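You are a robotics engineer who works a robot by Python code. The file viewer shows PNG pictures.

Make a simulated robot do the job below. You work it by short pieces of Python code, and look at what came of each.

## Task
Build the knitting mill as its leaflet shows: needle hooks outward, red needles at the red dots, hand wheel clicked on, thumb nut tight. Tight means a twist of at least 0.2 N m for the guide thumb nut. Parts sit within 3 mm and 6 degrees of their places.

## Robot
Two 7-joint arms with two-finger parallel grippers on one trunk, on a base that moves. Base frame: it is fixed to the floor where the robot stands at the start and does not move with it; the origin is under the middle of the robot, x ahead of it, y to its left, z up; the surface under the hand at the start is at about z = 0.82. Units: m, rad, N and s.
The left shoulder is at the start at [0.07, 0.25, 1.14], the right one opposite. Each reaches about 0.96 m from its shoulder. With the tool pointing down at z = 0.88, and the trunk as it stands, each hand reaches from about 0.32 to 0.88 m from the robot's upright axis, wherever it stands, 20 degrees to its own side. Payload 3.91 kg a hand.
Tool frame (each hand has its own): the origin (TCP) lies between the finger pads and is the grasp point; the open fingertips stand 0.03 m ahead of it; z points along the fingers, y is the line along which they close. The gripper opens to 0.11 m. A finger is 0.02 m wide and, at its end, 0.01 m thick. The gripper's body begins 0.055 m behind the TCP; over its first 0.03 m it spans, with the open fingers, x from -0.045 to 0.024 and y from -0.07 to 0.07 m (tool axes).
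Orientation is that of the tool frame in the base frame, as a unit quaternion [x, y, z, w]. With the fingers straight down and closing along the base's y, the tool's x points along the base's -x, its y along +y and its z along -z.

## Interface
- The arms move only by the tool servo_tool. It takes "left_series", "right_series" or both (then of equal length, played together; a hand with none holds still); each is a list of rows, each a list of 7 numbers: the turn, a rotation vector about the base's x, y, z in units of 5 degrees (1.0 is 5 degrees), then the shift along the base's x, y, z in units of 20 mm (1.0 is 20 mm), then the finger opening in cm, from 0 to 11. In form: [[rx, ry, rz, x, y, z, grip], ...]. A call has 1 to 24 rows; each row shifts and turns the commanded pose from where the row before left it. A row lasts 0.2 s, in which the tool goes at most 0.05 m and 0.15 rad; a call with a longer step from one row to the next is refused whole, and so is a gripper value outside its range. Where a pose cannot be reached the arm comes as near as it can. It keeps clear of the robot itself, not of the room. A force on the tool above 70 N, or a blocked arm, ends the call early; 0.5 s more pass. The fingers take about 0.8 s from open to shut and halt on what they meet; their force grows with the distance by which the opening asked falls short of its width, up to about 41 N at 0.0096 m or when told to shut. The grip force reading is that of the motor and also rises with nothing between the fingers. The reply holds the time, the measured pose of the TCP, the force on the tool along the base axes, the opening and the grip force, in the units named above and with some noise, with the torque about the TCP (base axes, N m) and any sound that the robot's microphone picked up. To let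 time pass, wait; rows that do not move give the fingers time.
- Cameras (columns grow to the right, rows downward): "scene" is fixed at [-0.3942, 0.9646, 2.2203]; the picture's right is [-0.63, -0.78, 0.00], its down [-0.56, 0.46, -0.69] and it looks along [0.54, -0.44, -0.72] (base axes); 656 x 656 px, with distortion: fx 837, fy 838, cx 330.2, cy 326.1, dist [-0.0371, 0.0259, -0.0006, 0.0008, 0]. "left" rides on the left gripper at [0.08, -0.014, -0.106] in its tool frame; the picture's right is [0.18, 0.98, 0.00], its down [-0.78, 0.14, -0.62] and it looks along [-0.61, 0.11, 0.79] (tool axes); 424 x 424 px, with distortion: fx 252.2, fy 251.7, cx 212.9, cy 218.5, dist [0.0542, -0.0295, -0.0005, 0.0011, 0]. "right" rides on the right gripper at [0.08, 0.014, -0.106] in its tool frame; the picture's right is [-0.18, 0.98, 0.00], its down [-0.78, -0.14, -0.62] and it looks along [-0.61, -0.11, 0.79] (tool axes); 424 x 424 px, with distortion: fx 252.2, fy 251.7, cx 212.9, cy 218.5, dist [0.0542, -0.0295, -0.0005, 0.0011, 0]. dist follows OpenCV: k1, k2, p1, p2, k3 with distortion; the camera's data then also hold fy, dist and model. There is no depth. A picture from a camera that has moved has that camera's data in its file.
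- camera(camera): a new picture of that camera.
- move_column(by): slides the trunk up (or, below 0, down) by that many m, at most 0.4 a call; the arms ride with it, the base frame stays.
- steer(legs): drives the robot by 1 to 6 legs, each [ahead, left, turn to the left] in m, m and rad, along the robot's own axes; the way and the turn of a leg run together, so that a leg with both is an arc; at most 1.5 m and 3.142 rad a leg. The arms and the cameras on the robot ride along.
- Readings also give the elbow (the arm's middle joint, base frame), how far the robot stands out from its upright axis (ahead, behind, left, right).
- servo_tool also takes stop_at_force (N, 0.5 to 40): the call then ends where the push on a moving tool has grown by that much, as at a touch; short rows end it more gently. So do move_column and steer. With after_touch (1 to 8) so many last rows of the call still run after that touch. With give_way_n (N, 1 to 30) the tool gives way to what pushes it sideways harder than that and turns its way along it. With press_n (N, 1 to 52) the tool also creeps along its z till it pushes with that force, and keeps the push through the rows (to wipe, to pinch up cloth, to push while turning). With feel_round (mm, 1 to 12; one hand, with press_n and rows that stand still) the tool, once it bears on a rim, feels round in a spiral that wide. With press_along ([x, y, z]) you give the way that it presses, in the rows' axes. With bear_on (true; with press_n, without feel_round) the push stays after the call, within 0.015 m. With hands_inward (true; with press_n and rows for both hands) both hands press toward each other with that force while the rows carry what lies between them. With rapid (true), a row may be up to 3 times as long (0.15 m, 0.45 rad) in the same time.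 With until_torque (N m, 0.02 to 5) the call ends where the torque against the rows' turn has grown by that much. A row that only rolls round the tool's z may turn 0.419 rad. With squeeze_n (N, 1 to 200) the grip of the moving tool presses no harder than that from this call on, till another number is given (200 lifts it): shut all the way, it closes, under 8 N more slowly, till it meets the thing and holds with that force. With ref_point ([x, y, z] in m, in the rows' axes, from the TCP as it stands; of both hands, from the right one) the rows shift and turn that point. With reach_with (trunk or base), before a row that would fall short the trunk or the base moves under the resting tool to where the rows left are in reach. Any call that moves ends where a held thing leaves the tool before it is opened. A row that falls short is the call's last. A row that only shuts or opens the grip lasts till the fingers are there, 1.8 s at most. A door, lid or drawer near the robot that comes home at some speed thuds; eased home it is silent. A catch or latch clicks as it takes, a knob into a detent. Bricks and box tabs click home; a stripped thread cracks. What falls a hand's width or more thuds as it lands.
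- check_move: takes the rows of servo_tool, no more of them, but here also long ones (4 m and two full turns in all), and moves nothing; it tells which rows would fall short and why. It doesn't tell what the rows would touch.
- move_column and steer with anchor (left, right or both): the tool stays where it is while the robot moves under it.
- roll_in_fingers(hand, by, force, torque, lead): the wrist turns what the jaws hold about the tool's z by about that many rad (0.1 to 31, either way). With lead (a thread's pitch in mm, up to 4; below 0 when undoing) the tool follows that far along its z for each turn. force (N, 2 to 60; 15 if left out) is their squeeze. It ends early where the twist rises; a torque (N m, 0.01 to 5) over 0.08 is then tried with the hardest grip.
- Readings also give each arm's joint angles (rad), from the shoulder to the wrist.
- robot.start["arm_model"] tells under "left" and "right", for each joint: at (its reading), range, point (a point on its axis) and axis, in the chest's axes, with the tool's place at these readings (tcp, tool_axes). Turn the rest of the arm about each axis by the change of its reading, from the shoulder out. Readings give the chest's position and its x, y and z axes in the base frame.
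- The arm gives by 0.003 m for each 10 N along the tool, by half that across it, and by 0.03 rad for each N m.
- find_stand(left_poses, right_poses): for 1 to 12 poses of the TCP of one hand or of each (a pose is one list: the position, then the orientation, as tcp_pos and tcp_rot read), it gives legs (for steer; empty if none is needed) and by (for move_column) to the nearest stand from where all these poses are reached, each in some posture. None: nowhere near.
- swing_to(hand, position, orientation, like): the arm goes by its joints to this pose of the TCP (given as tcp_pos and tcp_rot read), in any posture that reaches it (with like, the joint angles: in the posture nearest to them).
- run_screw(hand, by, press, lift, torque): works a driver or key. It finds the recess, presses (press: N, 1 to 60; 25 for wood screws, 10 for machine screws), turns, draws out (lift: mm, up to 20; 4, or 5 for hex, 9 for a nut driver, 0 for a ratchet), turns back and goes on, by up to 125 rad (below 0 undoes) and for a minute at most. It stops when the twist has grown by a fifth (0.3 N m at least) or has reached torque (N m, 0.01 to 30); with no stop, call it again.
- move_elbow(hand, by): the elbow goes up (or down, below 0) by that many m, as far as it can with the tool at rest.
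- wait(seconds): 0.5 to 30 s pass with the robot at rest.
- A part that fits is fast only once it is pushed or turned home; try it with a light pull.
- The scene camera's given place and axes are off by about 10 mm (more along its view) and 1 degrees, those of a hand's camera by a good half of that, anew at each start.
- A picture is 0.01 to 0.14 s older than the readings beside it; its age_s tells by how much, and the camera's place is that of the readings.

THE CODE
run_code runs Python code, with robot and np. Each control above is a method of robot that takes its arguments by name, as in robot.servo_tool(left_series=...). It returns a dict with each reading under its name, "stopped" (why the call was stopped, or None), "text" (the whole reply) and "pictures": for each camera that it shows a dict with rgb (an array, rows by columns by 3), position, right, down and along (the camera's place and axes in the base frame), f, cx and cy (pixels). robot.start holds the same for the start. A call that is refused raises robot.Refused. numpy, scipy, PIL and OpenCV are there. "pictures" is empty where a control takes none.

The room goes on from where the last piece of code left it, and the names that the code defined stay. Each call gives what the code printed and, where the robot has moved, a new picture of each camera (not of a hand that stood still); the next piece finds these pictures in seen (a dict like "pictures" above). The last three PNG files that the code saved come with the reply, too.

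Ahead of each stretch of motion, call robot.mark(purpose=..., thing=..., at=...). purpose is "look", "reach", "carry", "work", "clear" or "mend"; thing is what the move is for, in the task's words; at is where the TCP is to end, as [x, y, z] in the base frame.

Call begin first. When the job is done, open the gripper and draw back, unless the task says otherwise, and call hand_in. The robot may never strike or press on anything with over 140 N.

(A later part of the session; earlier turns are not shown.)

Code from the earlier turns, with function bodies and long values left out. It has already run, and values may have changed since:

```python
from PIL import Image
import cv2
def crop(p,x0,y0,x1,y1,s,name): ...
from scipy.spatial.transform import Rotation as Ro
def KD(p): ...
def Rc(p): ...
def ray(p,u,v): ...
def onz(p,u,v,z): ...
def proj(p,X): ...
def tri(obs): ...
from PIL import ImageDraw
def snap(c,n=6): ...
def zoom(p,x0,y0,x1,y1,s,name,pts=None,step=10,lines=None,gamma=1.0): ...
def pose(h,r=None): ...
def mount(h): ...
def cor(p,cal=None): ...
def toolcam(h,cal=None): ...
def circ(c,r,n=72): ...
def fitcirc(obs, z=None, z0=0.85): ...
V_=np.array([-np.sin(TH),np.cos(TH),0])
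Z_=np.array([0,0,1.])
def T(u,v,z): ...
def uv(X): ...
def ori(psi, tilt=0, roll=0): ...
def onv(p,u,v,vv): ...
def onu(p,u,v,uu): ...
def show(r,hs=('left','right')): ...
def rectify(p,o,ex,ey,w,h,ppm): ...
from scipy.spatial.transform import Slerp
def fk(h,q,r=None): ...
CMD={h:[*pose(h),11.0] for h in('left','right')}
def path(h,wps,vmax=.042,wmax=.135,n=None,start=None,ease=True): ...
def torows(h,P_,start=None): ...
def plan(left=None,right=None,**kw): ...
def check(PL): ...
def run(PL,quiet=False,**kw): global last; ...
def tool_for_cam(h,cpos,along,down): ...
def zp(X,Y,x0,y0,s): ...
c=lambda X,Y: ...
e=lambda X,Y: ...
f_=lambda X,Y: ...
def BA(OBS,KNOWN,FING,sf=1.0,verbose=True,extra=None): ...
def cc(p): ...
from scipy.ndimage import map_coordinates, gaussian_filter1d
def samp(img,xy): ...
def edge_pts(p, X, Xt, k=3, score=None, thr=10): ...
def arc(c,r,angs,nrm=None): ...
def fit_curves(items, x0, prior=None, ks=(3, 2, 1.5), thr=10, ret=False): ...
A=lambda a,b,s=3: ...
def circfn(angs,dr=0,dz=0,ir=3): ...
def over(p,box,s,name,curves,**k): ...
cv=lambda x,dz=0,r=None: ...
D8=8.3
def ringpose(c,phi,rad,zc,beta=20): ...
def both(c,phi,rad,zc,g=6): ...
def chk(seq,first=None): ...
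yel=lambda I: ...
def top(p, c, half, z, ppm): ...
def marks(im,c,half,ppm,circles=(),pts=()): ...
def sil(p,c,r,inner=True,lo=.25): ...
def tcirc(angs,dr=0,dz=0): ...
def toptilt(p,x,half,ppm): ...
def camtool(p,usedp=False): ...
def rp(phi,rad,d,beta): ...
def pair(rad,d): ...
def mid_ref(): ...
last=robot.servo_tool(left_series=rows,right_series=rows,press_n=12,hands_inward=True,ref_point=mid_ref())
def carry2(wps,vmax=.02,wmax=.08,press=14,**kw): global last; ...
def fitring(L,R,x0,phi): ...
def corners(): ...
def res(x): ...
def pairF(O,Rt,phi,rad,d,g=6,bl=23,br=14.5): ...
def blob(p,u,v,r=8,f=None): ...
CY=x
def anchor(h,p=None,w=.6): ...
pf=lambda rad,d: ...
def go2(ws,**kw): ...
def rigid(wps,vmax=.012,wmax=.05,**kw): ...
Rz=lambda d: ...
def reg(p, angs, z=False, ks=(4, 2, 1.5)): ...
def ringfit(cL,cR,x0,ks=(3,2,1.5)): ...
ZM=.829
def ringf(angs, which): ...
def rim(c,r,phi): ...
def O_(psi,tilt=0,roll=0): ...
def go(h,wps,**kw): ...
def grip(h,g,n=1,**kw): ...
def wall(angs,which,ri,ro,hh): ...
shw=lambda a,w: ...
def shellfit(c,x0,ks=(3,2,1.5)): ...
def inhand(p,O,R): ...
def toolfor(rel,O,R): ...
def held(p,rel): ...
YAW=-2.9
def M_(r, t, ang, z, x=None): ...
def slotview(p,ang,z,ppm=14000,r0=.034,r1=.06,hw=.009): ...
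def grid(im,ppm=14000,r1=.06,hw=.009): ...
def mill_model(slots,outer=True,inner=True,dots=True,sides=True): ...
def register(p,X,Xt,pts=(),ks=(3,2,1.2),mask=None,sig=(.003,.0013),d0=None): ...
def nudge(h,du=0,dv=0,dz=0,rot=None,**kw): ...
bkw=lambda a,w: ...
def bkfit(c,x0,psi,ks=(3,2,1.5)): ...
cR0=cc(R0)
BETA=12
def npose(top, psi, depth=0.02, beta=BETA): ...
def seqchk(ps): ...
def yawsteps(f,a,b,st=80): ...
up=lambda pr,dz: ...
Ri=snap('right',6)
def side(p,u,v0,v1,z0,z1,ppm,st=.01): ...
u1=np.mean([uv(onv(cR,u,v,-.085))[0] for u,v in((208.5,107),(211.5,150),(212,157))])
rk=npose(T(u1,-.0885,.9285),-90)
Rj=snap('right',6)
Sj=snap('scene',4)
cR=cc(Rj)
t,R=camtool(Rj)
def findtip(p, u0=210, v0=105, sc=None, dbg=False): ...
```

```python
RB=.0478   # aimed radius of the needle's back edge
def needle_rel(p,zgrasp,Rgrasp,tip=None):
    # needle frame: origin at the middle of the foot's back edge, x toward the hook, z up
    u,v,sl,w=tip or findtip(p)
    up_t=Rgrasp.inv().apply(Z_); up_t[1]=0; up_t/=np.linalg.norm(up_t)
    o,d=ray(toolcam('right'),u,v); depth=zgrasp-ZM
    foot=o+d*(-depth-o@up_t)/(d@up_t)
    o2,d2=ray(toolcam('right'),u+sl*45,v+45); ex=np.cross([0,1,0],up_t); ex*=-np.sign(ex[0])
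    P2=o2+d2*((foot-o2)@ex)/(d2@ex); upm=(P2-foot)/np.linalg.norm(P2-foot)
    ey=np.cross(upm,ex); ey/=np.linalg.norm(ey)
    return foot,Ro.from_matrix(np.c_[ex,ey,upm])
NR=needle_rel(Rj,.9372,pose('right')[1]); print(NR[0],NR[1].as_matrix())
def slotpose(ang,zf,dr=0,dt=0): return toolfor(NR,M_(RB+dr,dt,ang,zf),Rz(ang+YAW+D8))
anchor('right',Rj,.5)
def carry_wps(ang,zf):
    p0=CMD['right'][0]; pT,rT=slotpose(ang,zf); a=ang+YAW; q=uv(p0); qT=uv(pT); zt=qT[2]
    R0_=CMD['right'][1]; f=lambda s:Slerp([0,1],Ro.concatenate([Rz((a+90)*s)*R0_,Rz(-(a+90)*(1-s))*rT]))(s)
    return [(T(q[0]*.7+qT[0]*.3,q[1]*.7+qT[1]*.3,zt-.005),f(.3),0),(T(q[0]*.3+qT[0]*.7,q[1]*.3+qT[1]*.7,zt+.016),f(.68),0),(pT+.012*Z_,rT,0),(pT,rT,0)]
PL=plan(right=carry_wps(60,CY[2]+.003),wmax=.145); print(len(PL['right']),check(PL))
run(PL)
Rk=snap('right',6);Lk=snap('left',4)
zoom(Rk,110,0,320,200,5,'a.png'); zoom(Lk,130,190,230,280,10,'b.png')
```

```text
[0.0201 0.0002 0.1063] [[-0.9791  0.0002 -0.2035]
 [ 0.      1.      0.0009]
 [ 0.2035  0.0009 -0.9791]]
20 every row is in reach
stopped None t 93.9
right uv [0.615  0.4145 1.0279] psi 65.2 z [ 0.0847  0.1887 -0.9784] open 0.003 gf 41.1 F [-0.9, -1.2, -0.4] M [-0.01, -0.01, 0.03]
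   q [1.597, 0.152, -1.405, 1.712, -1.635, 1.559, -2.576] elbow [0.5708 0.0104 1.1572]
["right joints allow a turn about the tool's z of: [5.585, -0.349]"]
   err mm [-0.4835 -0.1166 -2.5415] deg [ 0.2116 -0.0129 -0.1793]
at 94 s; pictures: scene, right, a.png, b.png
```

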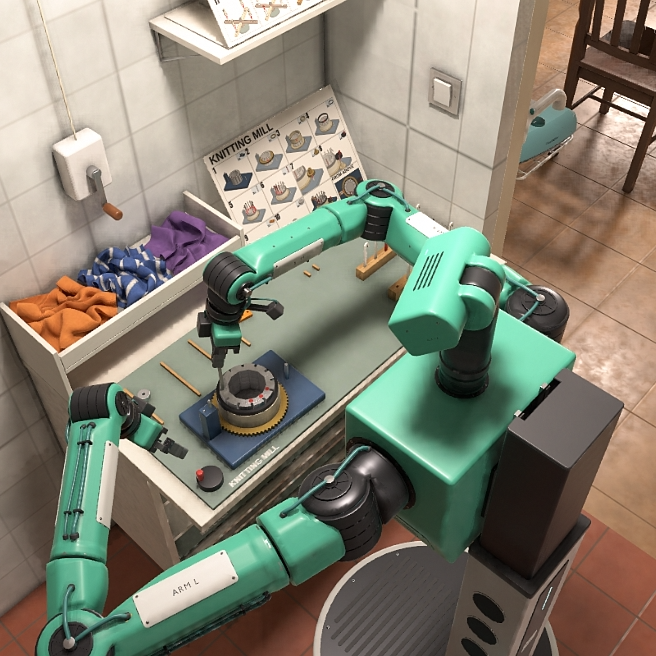

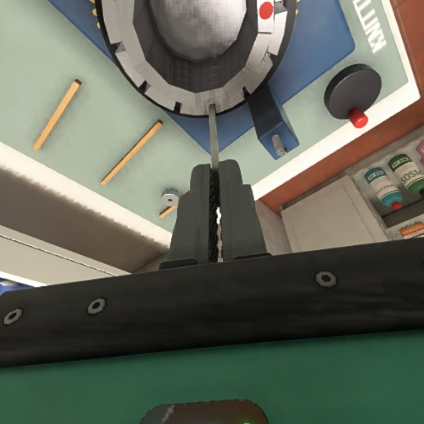

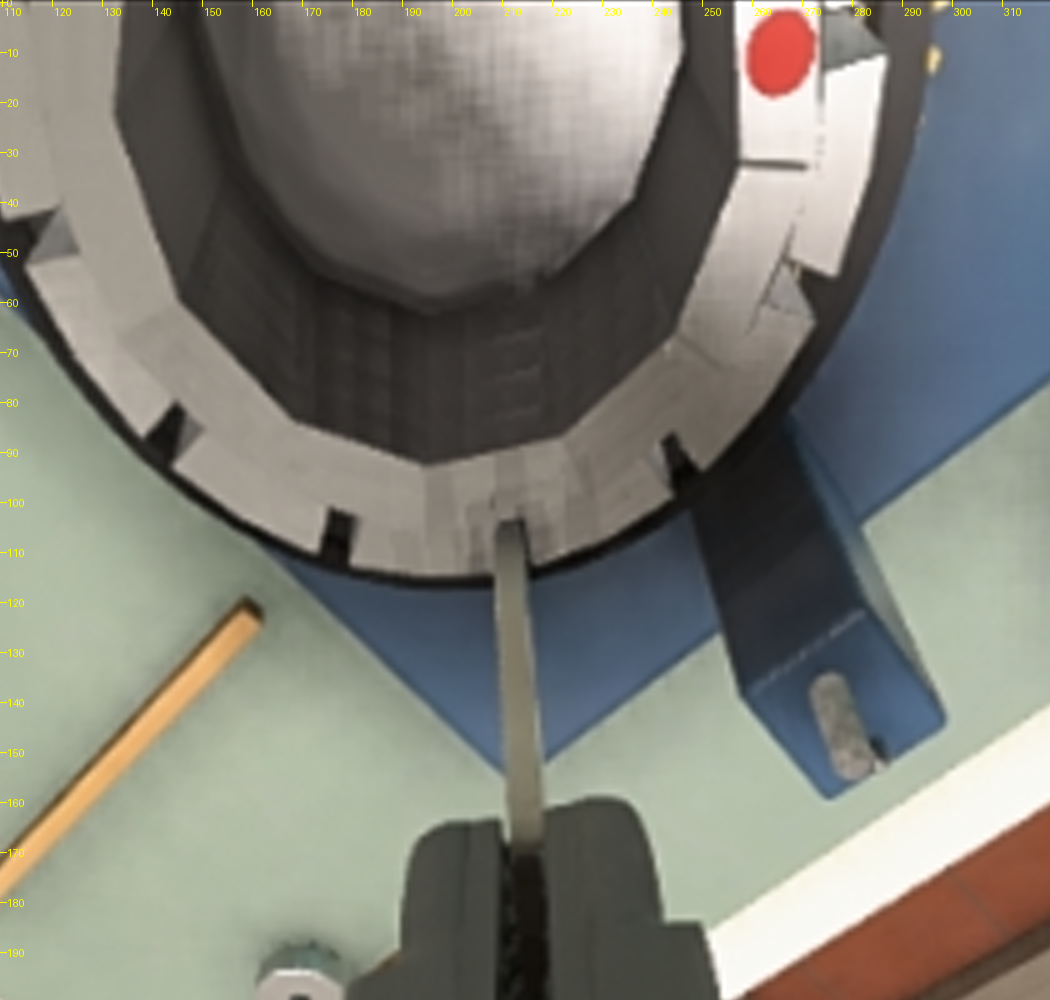

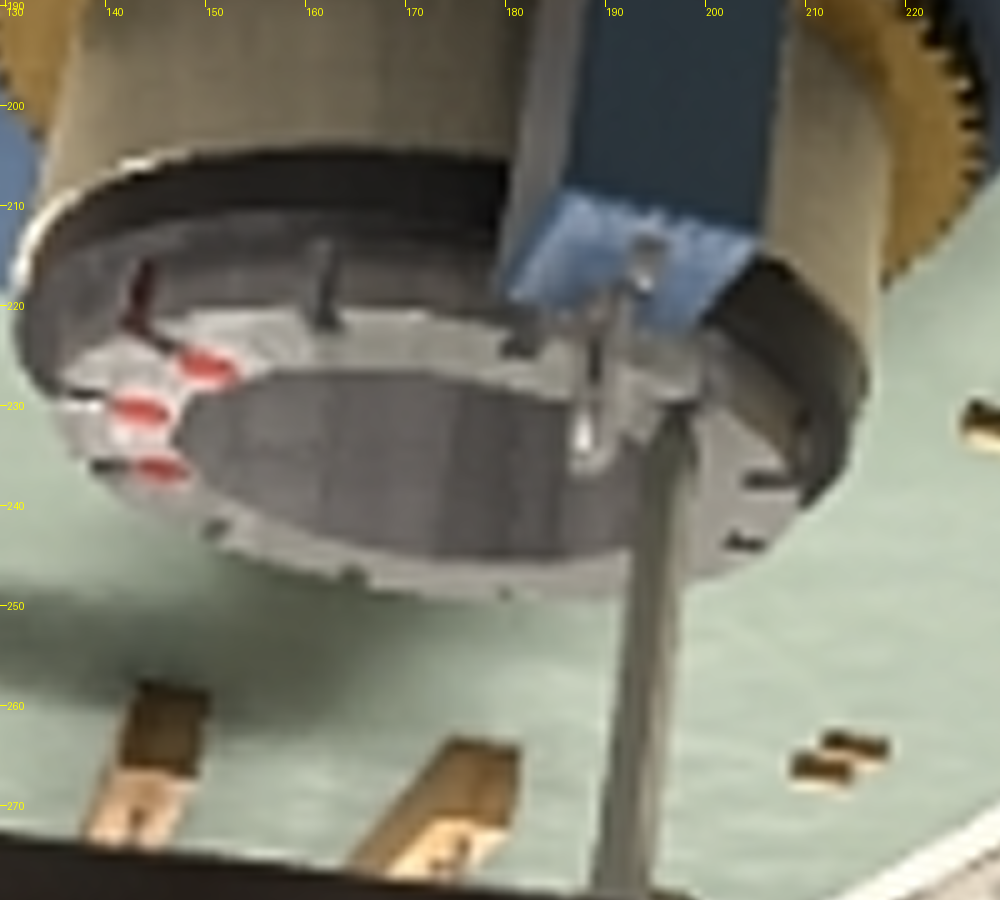

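```python
FILLED=[]
def tomill(X,ang):
    a=np.radians(ang+YAW); q=uv(X); d=q[:2]-CY[:2]; return np.array([d@[np.cos(a),np.sin(a)],d@[-np.sin(a),np.cos(a)],q[2]])
def occl(p,extra=()):
    m=np.zeros((424,424),np.uint8); c=cor(p)
    for a in FILLED:
        pts=np.array([M_(r,t,a,z) for r in(.0466,.0545) for t in(-.003,.003) for z in(CY[2],.955)]+[M_(r,t,a,z) for r in(.0466,.062) for t in(-.003,.003) for z in(.943,.960)])
        cv2.fillConvexPoly(m,cv2.convexHull(np.round(proj(c,pts)).astype(np.int32)),1)
    cv2.fillConvexPoly(m,np.array([[206,101],[215,101],[220,165],[208,165]]),1); m[158:,185:245]=1
    m=cv2.dilate(m,np.ones((5,5),np.uint8))
    return lambda q:m[np.clip(np.round(q[:,1]).astype(int),0,423),np.clip(np.round(q[:,0]).astype(int),0,423)]==0
def measure(ang,n=6,save=True,p=None):
    p=p or snap('right',n)
    X,Xt=mill_model([ang+k for k in(-90,-60,-30,0,30,60,90)])
    info=register(p,X,Xt,mask=occl(p),ks=(3.5,2,1.2))
    t,R=camtool(p,True); foot=t+R.apply(NR[0]); Rn=R*NR[1]; f=tomill(foot,ang); tp=tomill(foot+.1*Rn.apply(Z_),ang)
    hook=Rn.apply([1,0,0]); yaw=(np.degrees(np.arctan2(hook[1],hook[0]))-D8-YAW-ang+180)%360-180
    lean=np.degrees((tp-f)[:2]/.1)
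    print(info,'\nfoot back r %.2f t %.2f z %.2f mm; lean(r,t) %s yaw %.1f'%(f[0]*1e3,f[1]*1e3,(f[2]-CY[2])*1e3,np.round(lean,2),yaw),'tip',np.round(findtip(p),2))
    if save:
        c=cc(p); sl=[M_(r,t,ang,CY[2]) for r,t in((.0545,.0027),(.0466,.0027),(.0466,-.0027),(.0545,-.0027))]
        fp=proj(c,[foot+s*.00225*Rn.apply([0,1,0]) for s in(-1,1)])
        zoom(p,140,50,285,165,6,'a.png',pts=list(proj(c,X))+list(fp),lines=[proj(c,sl)])
    return p,f,lean,yaw
Rk,f,lean,yaw=measure(60,p=Rk)
```

```text
('reg n=120/137 med 0.18', array([ 0.6, -0.3, -0.6]), array([ 0.1 , -0.26,  0.07])) 
foot back r 47.21 t -0.32 z 0.42 mm; lean(r,t) [-0.14  0.03] yaw -0.6 tip [210.68 103.52   0.07   5.81]
at 94 s; pictures: a.png
```

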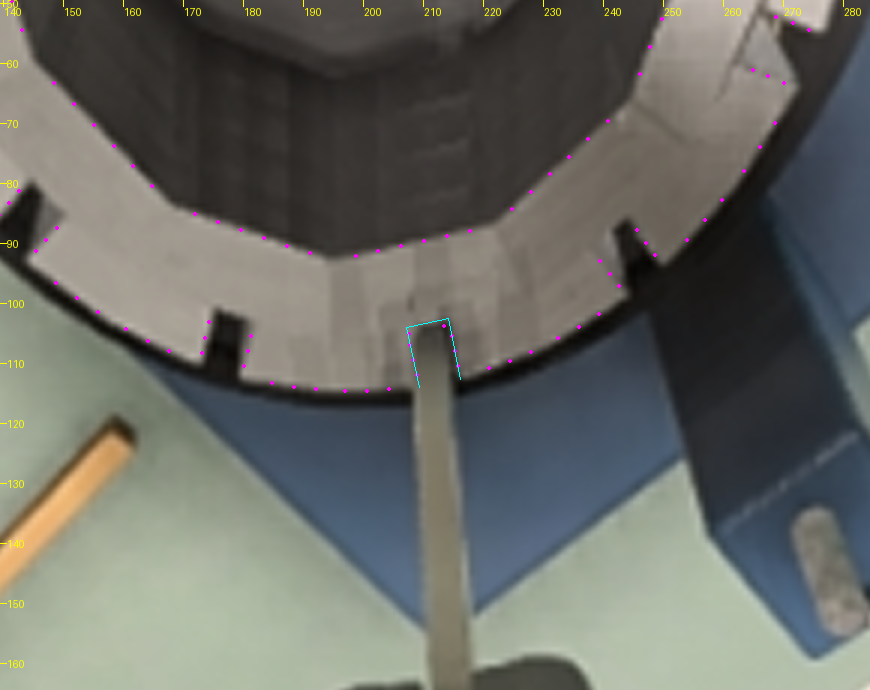

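```python
def mvec(ang,dr,dt,dz):
    a=np.radians(ang+YAW); return T(dr*np.cos(a)-dt*np.sin(a),dr*np.sin(a)+dt*np.cos(a),dz)
p0=CMD['right'][0]
go('right',[(p0+mvec(60,.0002,.0003,-.007),None,0)],vmax=.0025,ease=False,stop_at_force=3)
Rk,f,lean,yaw=measure(60)
```

```text
stopped stopped in row 3 (right hand): the force on the tool changed by as much as was asked; the commanded pose now lies on the row's line, as far along as the tool got t 95.4
right uv [0.6157 0.4134 1.0228] psi 65.2 z [ 0.0858  0.1943 -0.9772] open 0.003 gf 40.8 F [0.0, 0.1, 0.7] M [0.13, -0.07, -0.01]
   q [1.588, 0.155, -1.408, 1.719, -1.646, 1.546, -2.574] elbow [0.569  0.0136 1.1495]
["right joints allow a turn about the tool's z of: [5.585, -0.349]", "stopped in row 3 (right hand): the force on the tool changed by as much as was asked; the commanded pose now lies on the row's line, as far along as the tool got"]
   err mm [0. 0. 0.] deg [0. 0. 0.]
('reg n=120/137 med 0.20', array([ 0.2, -0.1, -0.1]), array([ 0.13, -0.42,  0.12])) 
foot back r 48.25 t 0.09 z -4.10 mm; lean(r,t) [-0.51  0.08] yaw -0.6 tip [210.71 105.34   0.08   5.78]
at 95 s; pictures: scene, right, a.png
```

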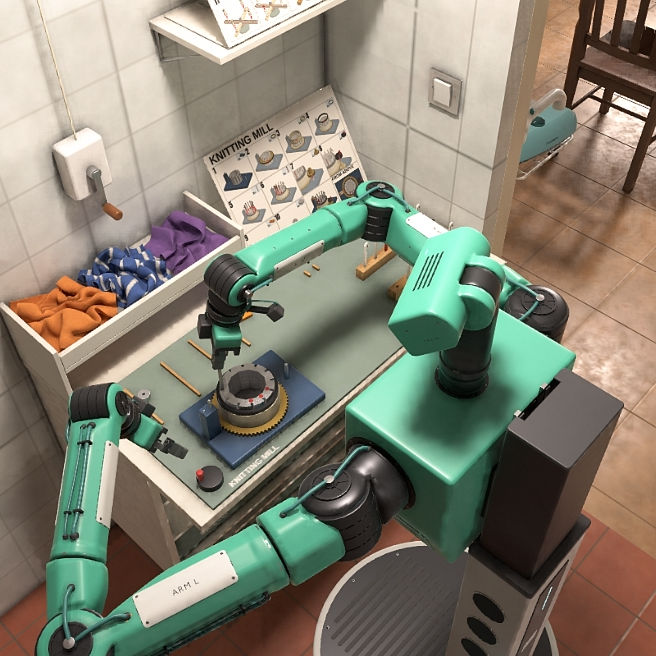

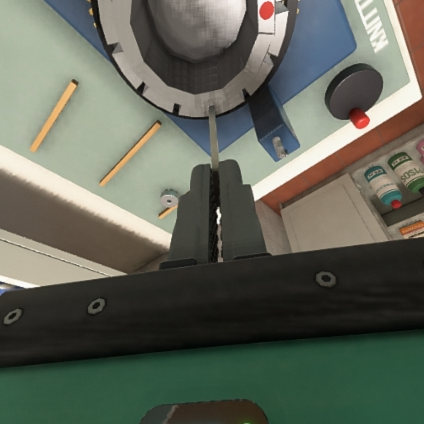

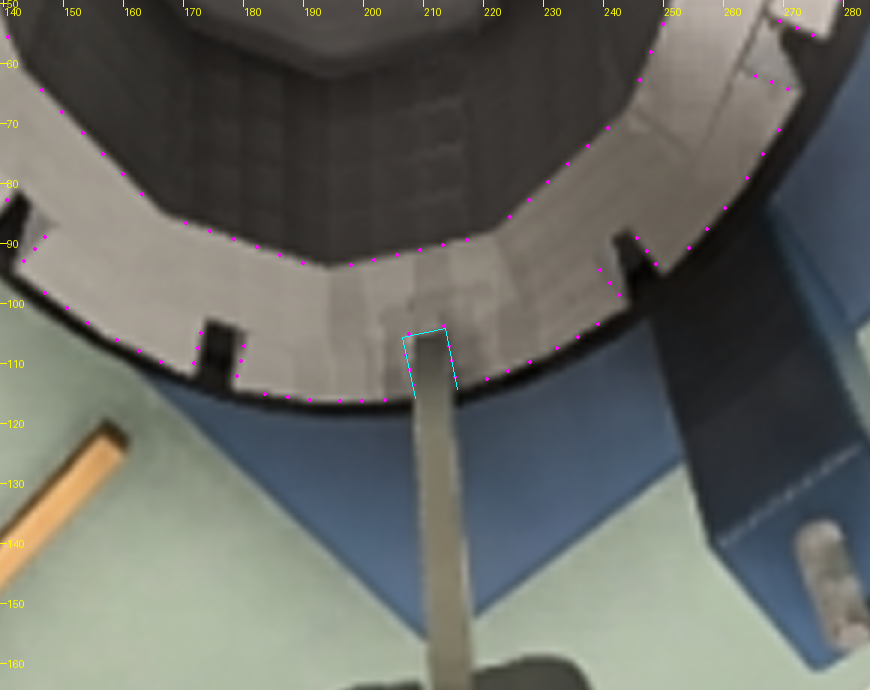

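```python
Ll=snap('left',8); Sl=snap('scene',8)
X,Xt=mill_model([120,150,180,210,240,270,300,330,0,30],sides=False)
print(register(Ll,X,Xt,ks=(2,1.5,1.2))); Lk['dp']=Ll['dp']
t,R=camtool(Rk,True); foot=t+R.apply(NR[0]); Rn=R*NR[1]
box=lambda z:[foot+Rn.apply([x,y,z]) for x,y in((0,.00225),(.007,.00225),(.007,-.00225),(0,-.00225),(0,.00225))]
zoom(Lk,185,215,215,250,16,'a.png',step=5,gamma=.7); zoom(Ll,185,215,215,250,16,'b.png',step=5,gamma=.7,pts=proj(cc(Ll),box(0)))
a=np.hstack([np.array(Image.open(n)) for n in('a.png','b.png')]); Image.fromarray(a).save('a.png')
zoom(Rk,195,92,228,125,24,'b.png',step=5,gamma=.6)
for i in range(2):
    r=robot.wait(seconds=.5); print(r['right_mean force'],r['right_moment'])
```

```text
('reg n=142/153 med 0.12', array([ 1.1, -2.8, -0.9]), array([0.01, 0.  , 0.05]))
[0.82, 1.53, 0.08] [0.15, -0.12, -0.01]
[1.22, 1.83, 0.61] [0.13, -0.13, -0.01]
at 96 s; pictures: scene, a.png, b.png
```

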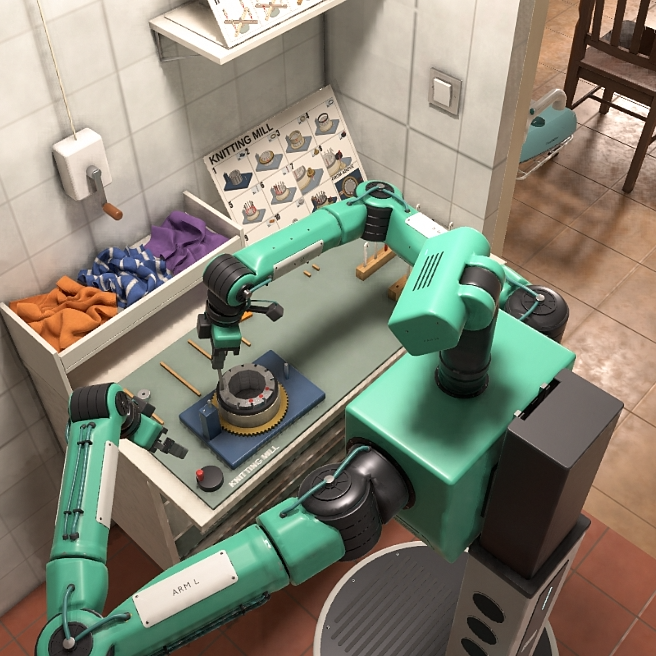

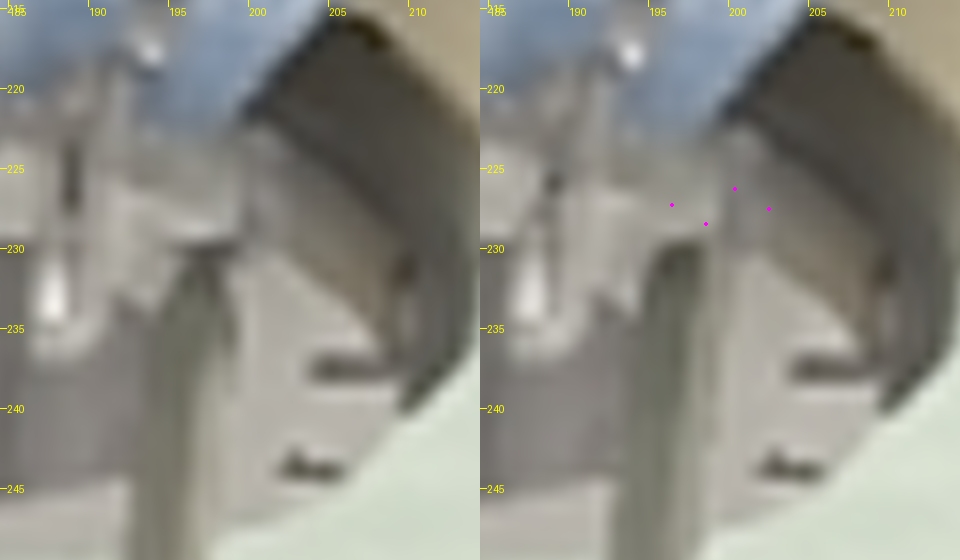

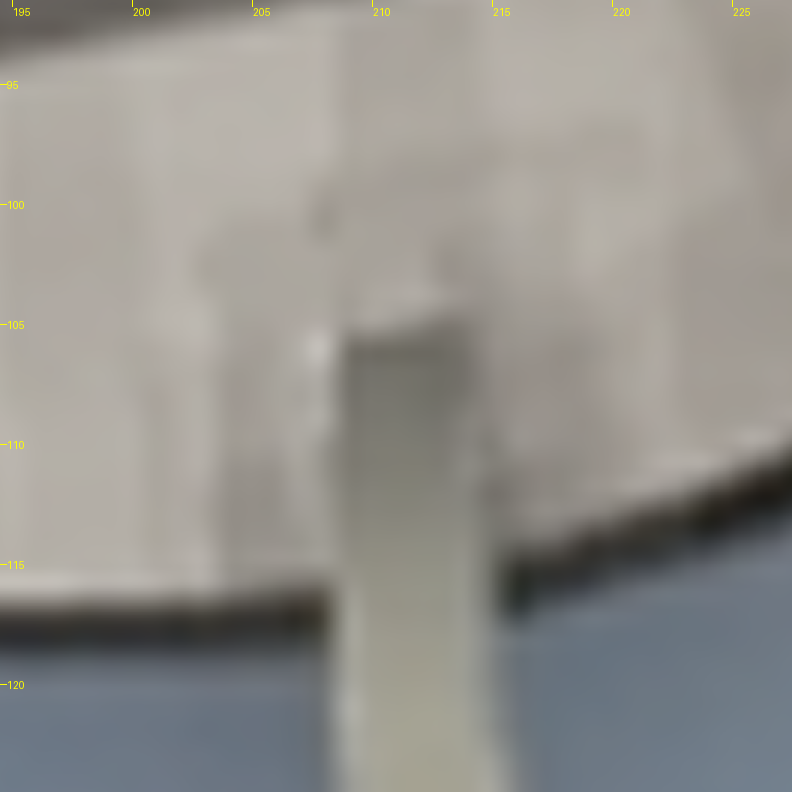

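```python
p0=CMD['right'][0]
go('right',[(p0+mvec(60,.0008,0,-.004),None,0),(p0+mvec(60,.0008,0,-.061),None,0)],vmax=.005,ease=False,stop_at_force=6)
Rk,f,lean,yaw=measure(60)
```

```text
stopped stopped in row 13 (right hand): the force on the tool changed by as much as was asked; the commanded pose now lies on the row's line, as far along as the tool got t 99.8
right uv [0.6166 0.415  0.9678] psi 65.2 z [ 0.0798  0.1926 -0.978 ] open 0.003 gf 41.2 F [0.7, 0.9, -0.1] M [0.06, -0.04, 0.01]
   q [1.517, 0.159, -1.475, 1.724, -1.721, 1.484, -2.576] elbow [0.566  0.0091 1.1201]
["right joints allow a turn about the tool's z of: [5.76, -0.349]", "stopped in row 13 (right hand): the force on the tool changed by as much as was asked; the commanded pose now lies on the row's line, as far along as the tool got"]
   err mm [0. 0. 0.] deg [0. 0. 0.]
('reg n=120/137 med 0.20', array([-0.2, -0.5,  0.3]), array([ 0.02, -0.59,  0.14])) 
foot back r 49.31 t -0.49 z -60.25 mm; lean(r,t) [-0.28  0.01] yaw -0.6 tip [210.91 102.39   0.07   3.7 ]
at 100 s; pictures: scene, right, a.png
```

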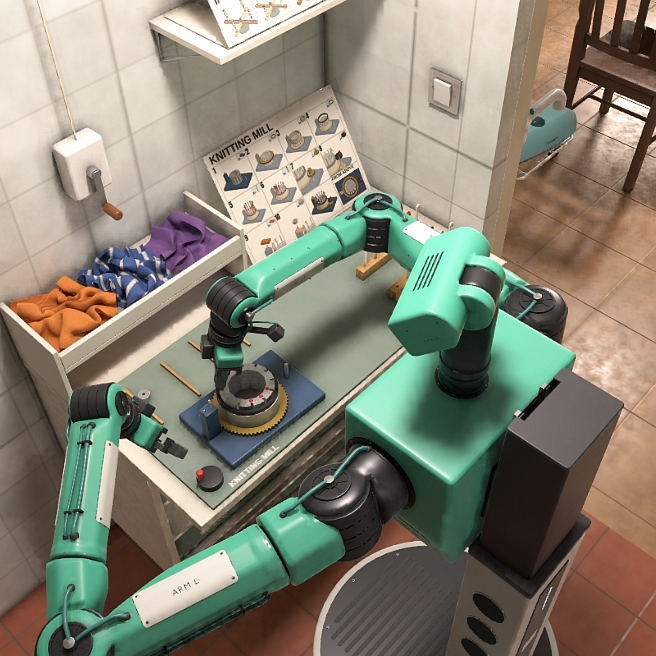

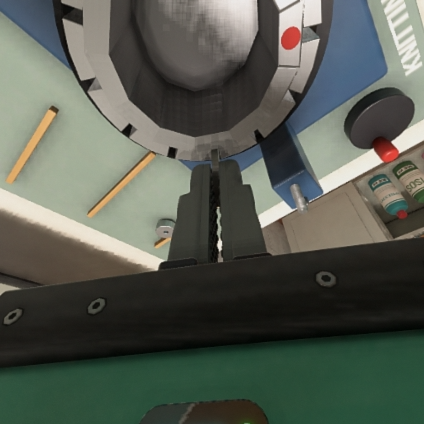

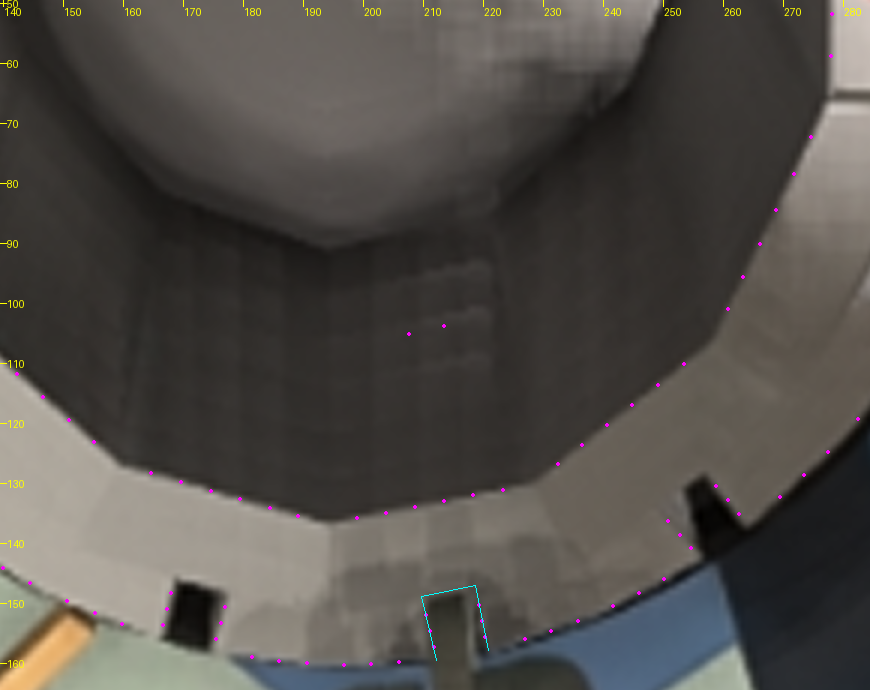

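```python
RB=.0490
NU={1:.5838,2:.6836}; NV=[-.0885,-.1263,-.164,-.202,-.2397,-.2775]
PSI=[60+YAW]
def fetch(rack,i,name,ang_next,pic=None):
    global NR,Rj
    if pic is not None: anchor('right',pic,.7)
    p0,R0_,_=CMD['right']; q=uv(p0); a0=PSI[0]
    robot.mark(purpose='clear',thing='needle just set',at=list(p0+.04*Z_))
    run({'right':[(p0,R0_,1.3)]},quiet=True)
    rk=npose(T(NU[rack],NV[i],.9285),-90); hv=up(rk,.035); qT=uv(hv[0])
    robot.mark(purpose='reach',thing=name,at=list(rk[0]))
    f=lambda s:Slerp([0,1],Ro.concatenate([Rz((-90-a0)*s)*R0_,Rz(-(-90-a0)*(1-s))*rk[1]]))(s)
    w=[(p0+.036*Z_,R0_,1.3),(T(q[0]*.75+qT[0]*.25,q[1]*.75+qT[1]*.25,1.025),f(.33),1.8),(T(q[0]*.3+qT[0]*.7,q[1]*.3+qT[1]*.7,1.01),f(.72),2.0),(hv[0]+T(0,.006,0),rk[1],2.0),(rk[0]+.015*Z_,rk[1],1.8),(*rk,1.6)]
    PL=plan(right=w,wmax=.145); c=check(PL)
    if 'every row' not in c: print(c); return
    n=len(PL['right'])
    run(PL,quiet=True)
    if last['stopped']: show(last,['right']); return
    pg=snap('right',2); zg=.5*(pose('right')[0][2]+camtool(pg)[0][2]); Rg_=Ro.concatenate([pose('right')[1],camtool(pg)[1]]).mean()
    # is the needle between the fingers and centred?
    du=uv(camtool(pg)[0])[0]-NU[rack]; print('rows',n,'at grasp: du %.1f dv %.1f dz %.1f'%(du*1e3,(uv(camtool(pg)[0])[1]-uv(rk[0])[1])*1e3,(zg-rk[0][2])*1e3),'elbow',uv(np.array(last['right_elbow'])),last['right_wrist_force'])
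    grip('right',0,quiet=True); print('grip',last['right_opening'],last['right_wrist_force'],last['right_moment'])
    if not .0015<last['right_opening']<.006: return
    robot.mark(purpose='carry',thing=name,at=list(npose(M_(.051,0,ang_next,.959),ang_next+YAW)[0]))
    go('right',[(CMD['right'][0]+.042*Z_,None,0)],vmax=.016,quiet=True)
    Rj=snap('right',6); tip=findtip(Rj); NR=needle_rel(Rj,zg,Rg_,tip); print('tip',np.round(tip,2),NR[0],last['right_wrist_force'],last['stopped'])
    anchor('right',Rj,.5)
    zoom(Rj,185,85,240,175,6,'b.png',pts=[tip[:2]])
    return True
FILLED.append(60)
fetch(1,1,'white needle 2',-270,Rk)
```

```text
rows 21 at grasp: du -1.3 dv -0.4 dz 0.5 elbow [ 0.2985 -0.3242  1.1256] [-0.4, -0.2, 0.5]
grip 0.0032 [1.5, -0.6, 1.2] [-0.01, -0.1, 0.02]
tip [211.14 101.64   0.06   6.45] [0.022  0.001  0.1064] [-0.1, -0.1, -0.3] None
at 108 s; pictures: scene, right, b.png
```

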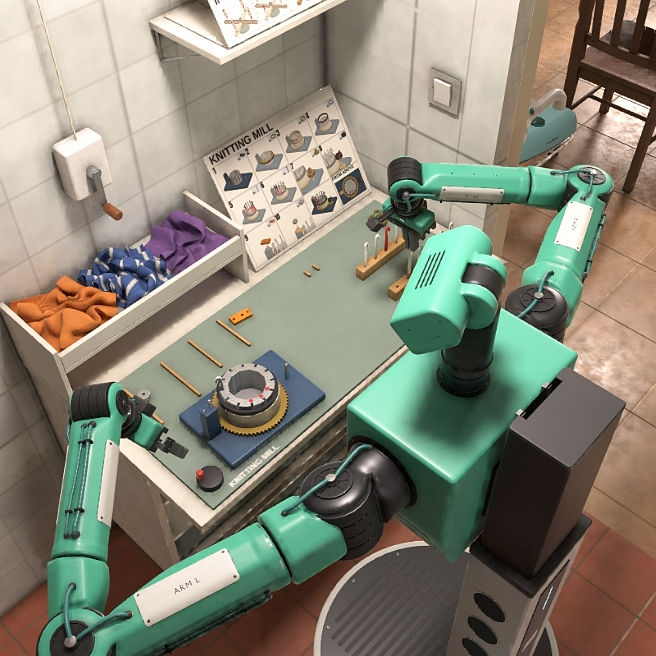

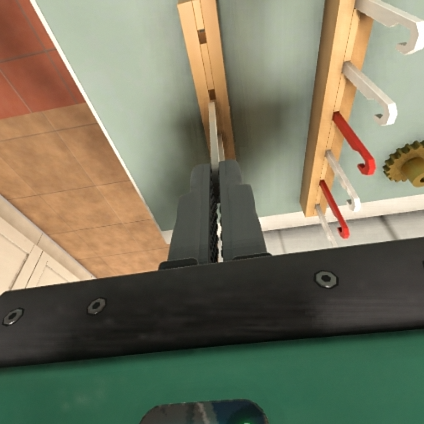

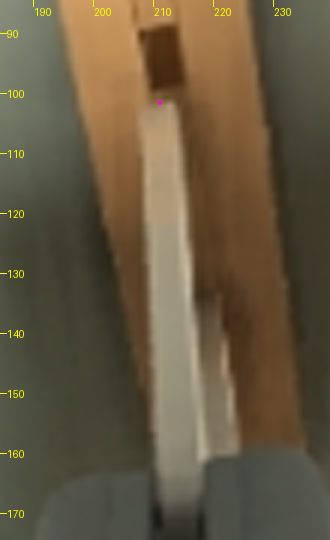

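```python
def carry_wps(ang,zf,via=None):
    p0=CMD['right'][0]; pT,rT=slotpose(ang,zf); a=ang+YAW; q=uv(p0); qT=uv(pT); zt=qT[2]
    R0_=CMD['right'][1]; f=lambda s:Slerp([0,1],Ro.concatenate([Rz((a+90)*s)*R0_,Rz(-(a+90)*(1-s))*rT]))(s)
    w1=T(q[0]*.75+qT[0]*.25,q[1]*.75+qT[1]*.25,zt+.012); w2=T(q[0]*.25+qT[0]*.75,q[1]*.25+qT[1]*.75,zt+.018)
    if via is not None: w2=T(*via,zt+.018)
    return [(w1,f(.28),0),(w2,f(.68),0),(pT+.011*Z_,f(.97),0),(pT,rT,0)]
def carry(ang,via=None,first=None):
    w=carry_wps(ang,CY[2]+.0045,via)
    if first is not None: w=[first]+w
    PL=plan(right=w,wmax=.148); c=check(PL); print(len(PL['right']),c)
    if 'every row' not in c: return
    run(PL,quiet=True); PSI[0]=ang+YAW
    print(last['stopped'],last['right_wrist_force'],last['right_joint angles'])
    return measure(ang)
Rk,f,lean,yaw=carry(-270)
```

```text
23 every row is in reach
None [-0.6, 0.2, -0.9] [2.145, 0.063, -1.993, 1.707, -0.986, 0.972, 3.007]
('reg n=117/148 med 0.13', array([ 0.5, -0.1, -0.3]), array([ 0.57, -0.36,  0.17])) 
foot back r 49.50 t -0.14 z 2.97 mm; lean(r,t) [ 0.63 -0.17] yaw -0.0 tip [210.21 101.44   0.07   6.71]
at 114 s; pictures: scene, right, a.png
```

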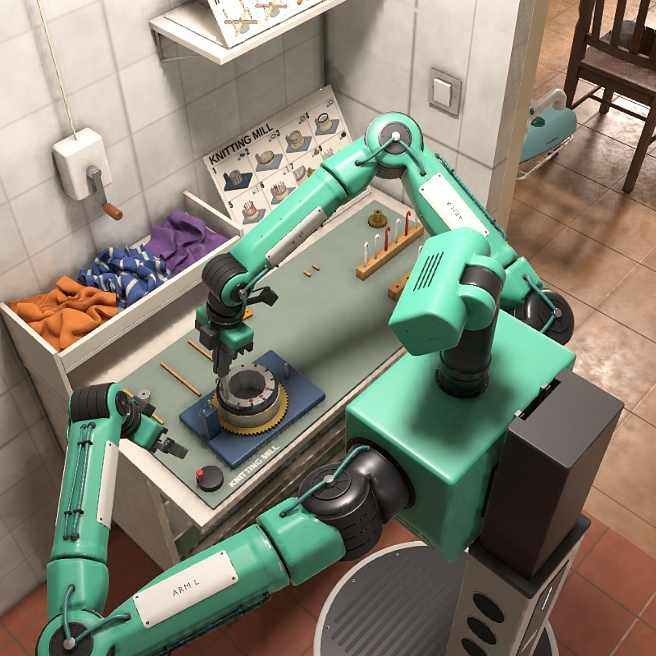

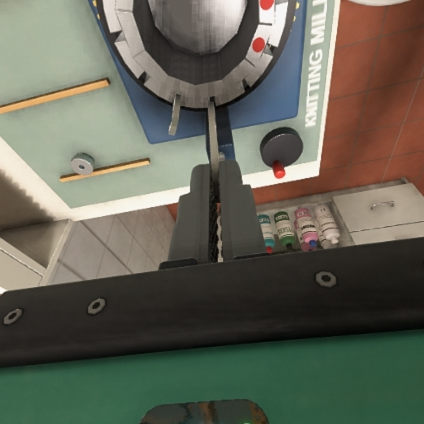

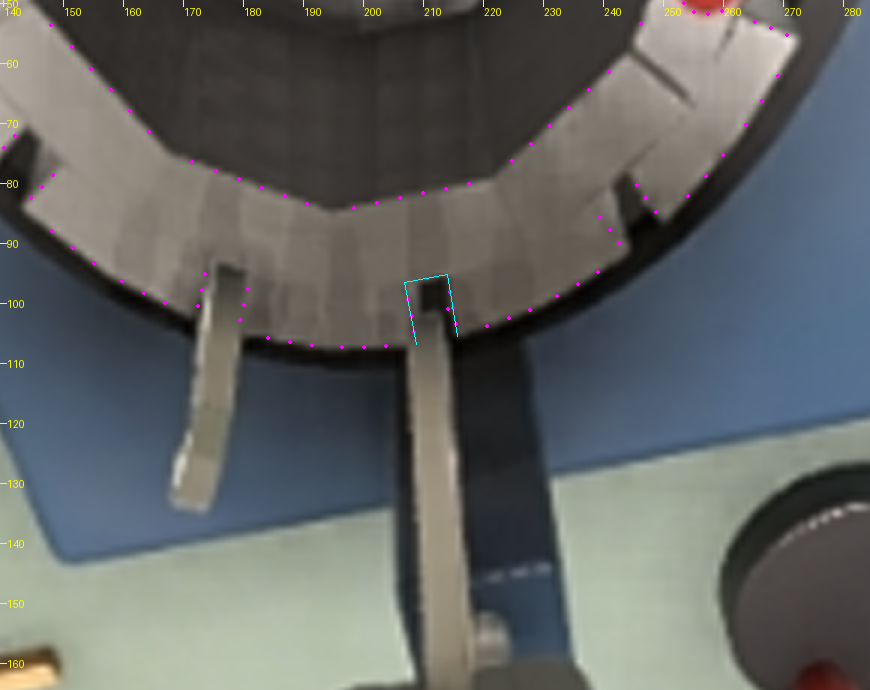

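```python
def strip(p,name=None):
    tp=findtip(p); zoom(p,198,88,228,168,12,'t.png',step=5,gamma=.8,lines=[[(tp[0]+s*tp[3]/2,tp[1]),(tp[0]+tp[2]*55+s*(tp[3]/2+1.1),tp[1]+55)] for s in(-1,1)] if name else None); return np.array(Image.open('t.png'))
Image.fromarray(np.hstack([strip(Rj),strip(Rk),strip(Rk,1)])).save('a.png')
for p in(Rj,Rk):
    for v in(108,120,135,150): print(v,np.round(p['rgb'][v,204:222].mean(1)).astype(int))
print(uv(np.array(last['right_elbow'])))
```

```text
108 [103 104 105 106 125 152 152 152 152 154 144  87  65  64  71  76  81  88]
120 [ 82  80  81  79  83 140 150 148 148 149 155 165  99  68  65  62  64  67]
135 [ 45  57  69  67  64  84 142 146 145 144 144 147 160  83  53  57  58  65]
150 [ 55  52  52  52  50  66 101 141 140 139 138 137 137 152 142 109 108 108]
108 [ 17  19  17  31  95  94  91  91  93 102  73  17   6  11  11  15  17  18]
120 [ 44  44  27  25  71 130 129 127 127 134 126  78  35  34  34  34  34  35]
135 [135 106  58  44  45  99 148 146 145 145 146 147 129  54  41  44  44  44]
150 [179 177 102  47  43  56 115 146 142 140 140 137 137 142  76  45  50  53]
[0.5124 0.0494 1.3509]
at 114 s; pictures: t.png, a.png
```

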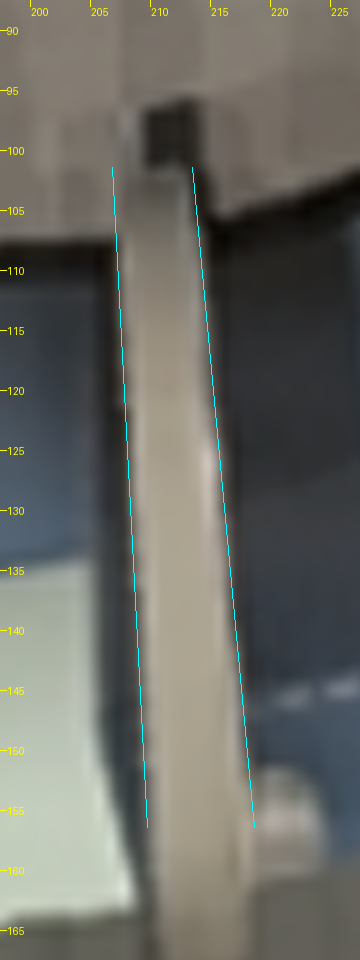

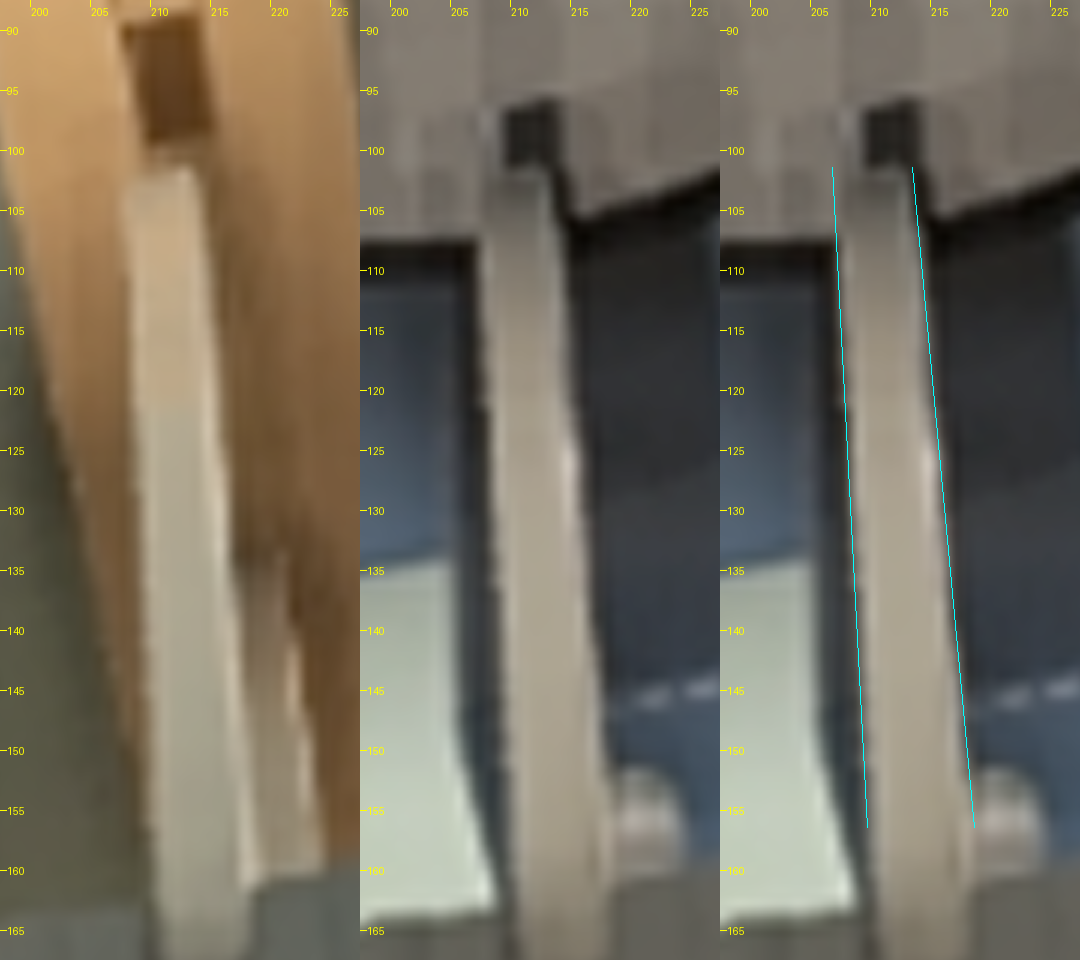

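```python
def retip(p):
    global NR
    u,v,sl,w=findtip(p); tc=toolcam('right'); u0,v0=proj(tc,NR[0])[0]
    u=u+sl*(v0-v); ex=NR[1].apply([1,0,0]); Q=[]
    for dv in(0,50):
        o,d=ray(tc,u+sl*dv,v0+dv); Q.append(o+d*((NR[0]-o)@ex)/(d@ex))
    upm=(Q[1]-Q[0])/np.linalg.norm(Q[1]-Q[0]); ey=np.cross(upm,ex); ey/=np.linalg.norm(ey)
    NR=(Q[0],Ro.from_matrix(np.c_[ex,ey,upm])); return np.round([u,v,v0,sl,w],2)
def meas(ang,p=None,tip=True):
    p=p or snap('right',6)
    if tip: print('retip',retip(p))
    return measure(ang,p=p)
Rk,f,lean,yaw=meas(-270,Rk)
def correct(ang,f,zt,gain=1.0,**kw):
    return go('right',[(CMD['right'][0]+mvec(ang,(RB-f[0])*gain,-f[1]*gain,zt-(f[2]-CY[2])),None,0)],vmax=.004,ease=False,quiet=True,**kw)
correct(-270,f,.0015)
Rk,f,lean,yaw=meas(-270)
```

```text
retip [210.23 101.44 101.64   0.07   6.71]
('reg n=117/148 med 0.13', array([ 0.5, -0.1, -0.3]), array([ 0.57, -0.36,  0.17])) 
foot back r 49.49 t -0.83 z 2.68 mm; lean(r,t) [0.63 0.31] yaw -0.0 tip [210.21 101.44   0.07   6.71]
retip [210.26 101.42 101.64   0.07   6.6 ]
('reg n=119/148 med 0.13', array([ 0.7, -0. , -0. ]), array([ 0.28, -0.28,  0.16])) 
foot back r 48.85 t -0.77 z 1.78 mm; lean(r,t) [0.45 0.27] yaw -0.1 tip [210.25 101.42   0.07   6.6 ]
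at 115 s; pictures: scene, a.png
```

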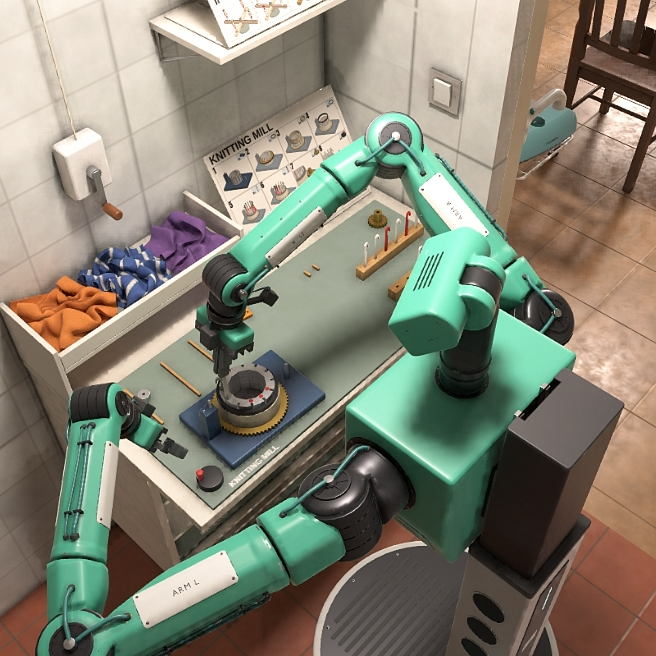

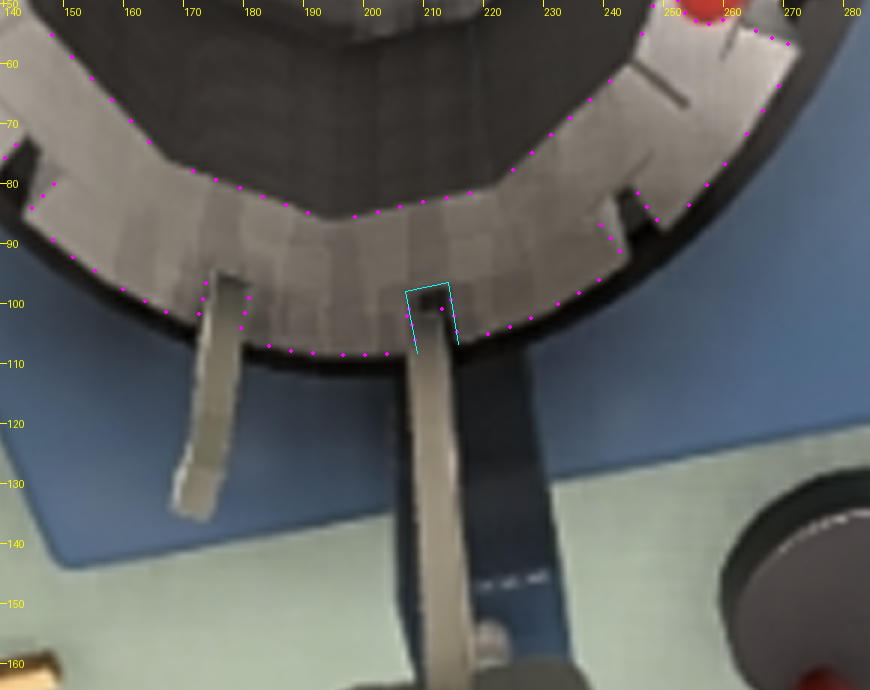

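```python
def feed(ang,f,gain=1.0):
    p0=CMD['right'][0]; h=f[2]-CY[2]; d=mvec(ang,(RB-f[0])*gain,-f[1]*gain,0)
    run({'right':[(p0+d-max(0,h-.001)*Z_*.5,CMD['right'][1],0)]+[(p0+d-(h+z)*Z_,CMD['right'][1],0) for z in(.001,.0035,.006,.009)]},stop_at_force=4,quiet=True)
    print(last['stopped'],last['right_wrist_force'],last['right_moment'])
    p,f2,lean,yaw=measure(ang)
    return p,f2
def home(ang,f):
    p0=CMD['right'][0]; h=f[2]-CY[2]; d=mvec(ang,np.clip(RB-f[0],-.001,.001)*.7,np.clip(-f[1],-.001,.001)*.7,0)
    go('right',[(p0+d-.004*Z_,None,0),(p0+d-(h+.064)*Z_,None,0)],vmax=.005,ease=False,stop_at_force=7,quiet=True)
    print(last['stopped'],last['right_wrist_force'],last['right_moment'])
    p,f2,lean,yaw=measure(ang); return p,f2
Rk,f=feed(-270,f)
if f[2]-CY[2]<-.006: Rk,f=home(-270,f)
```

```text
None [-0.9, 0.4, -1.2] [0.02, 0.0, -0.01]
('reg n=122/148 med 0.16', array([ 1. , -0.3,  0.7]), array([ 0.19, -0.21,  0.14])) 
foot back r 49.68 t 0.10 z -8.45 mm; lean(r,t) [0.39 0.22] yaw -0.0 tip [210.28 103.22   0.08   6.97]
stopped in row 12 (right hand): the force on the tool changed by as much as was asked; the commanded pose now lies on the row's line, as far along as the tool got [0.4, 2.4, 0.0] [0.1, -0.04, 0.0]
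('reg n=125/148 med 0.14', array([-0.1, -0.1, -0.3]), array([ 0.21, -0.21,  0.23])) 
foot back r 49.17 t -0.26 z -60.01 mm; lean(r,t) [0.24 0.14] yaw -0.0 tip [210.05 106.79   0.11   4.68]
at 119 s; pictures: scene, right, a.png
```

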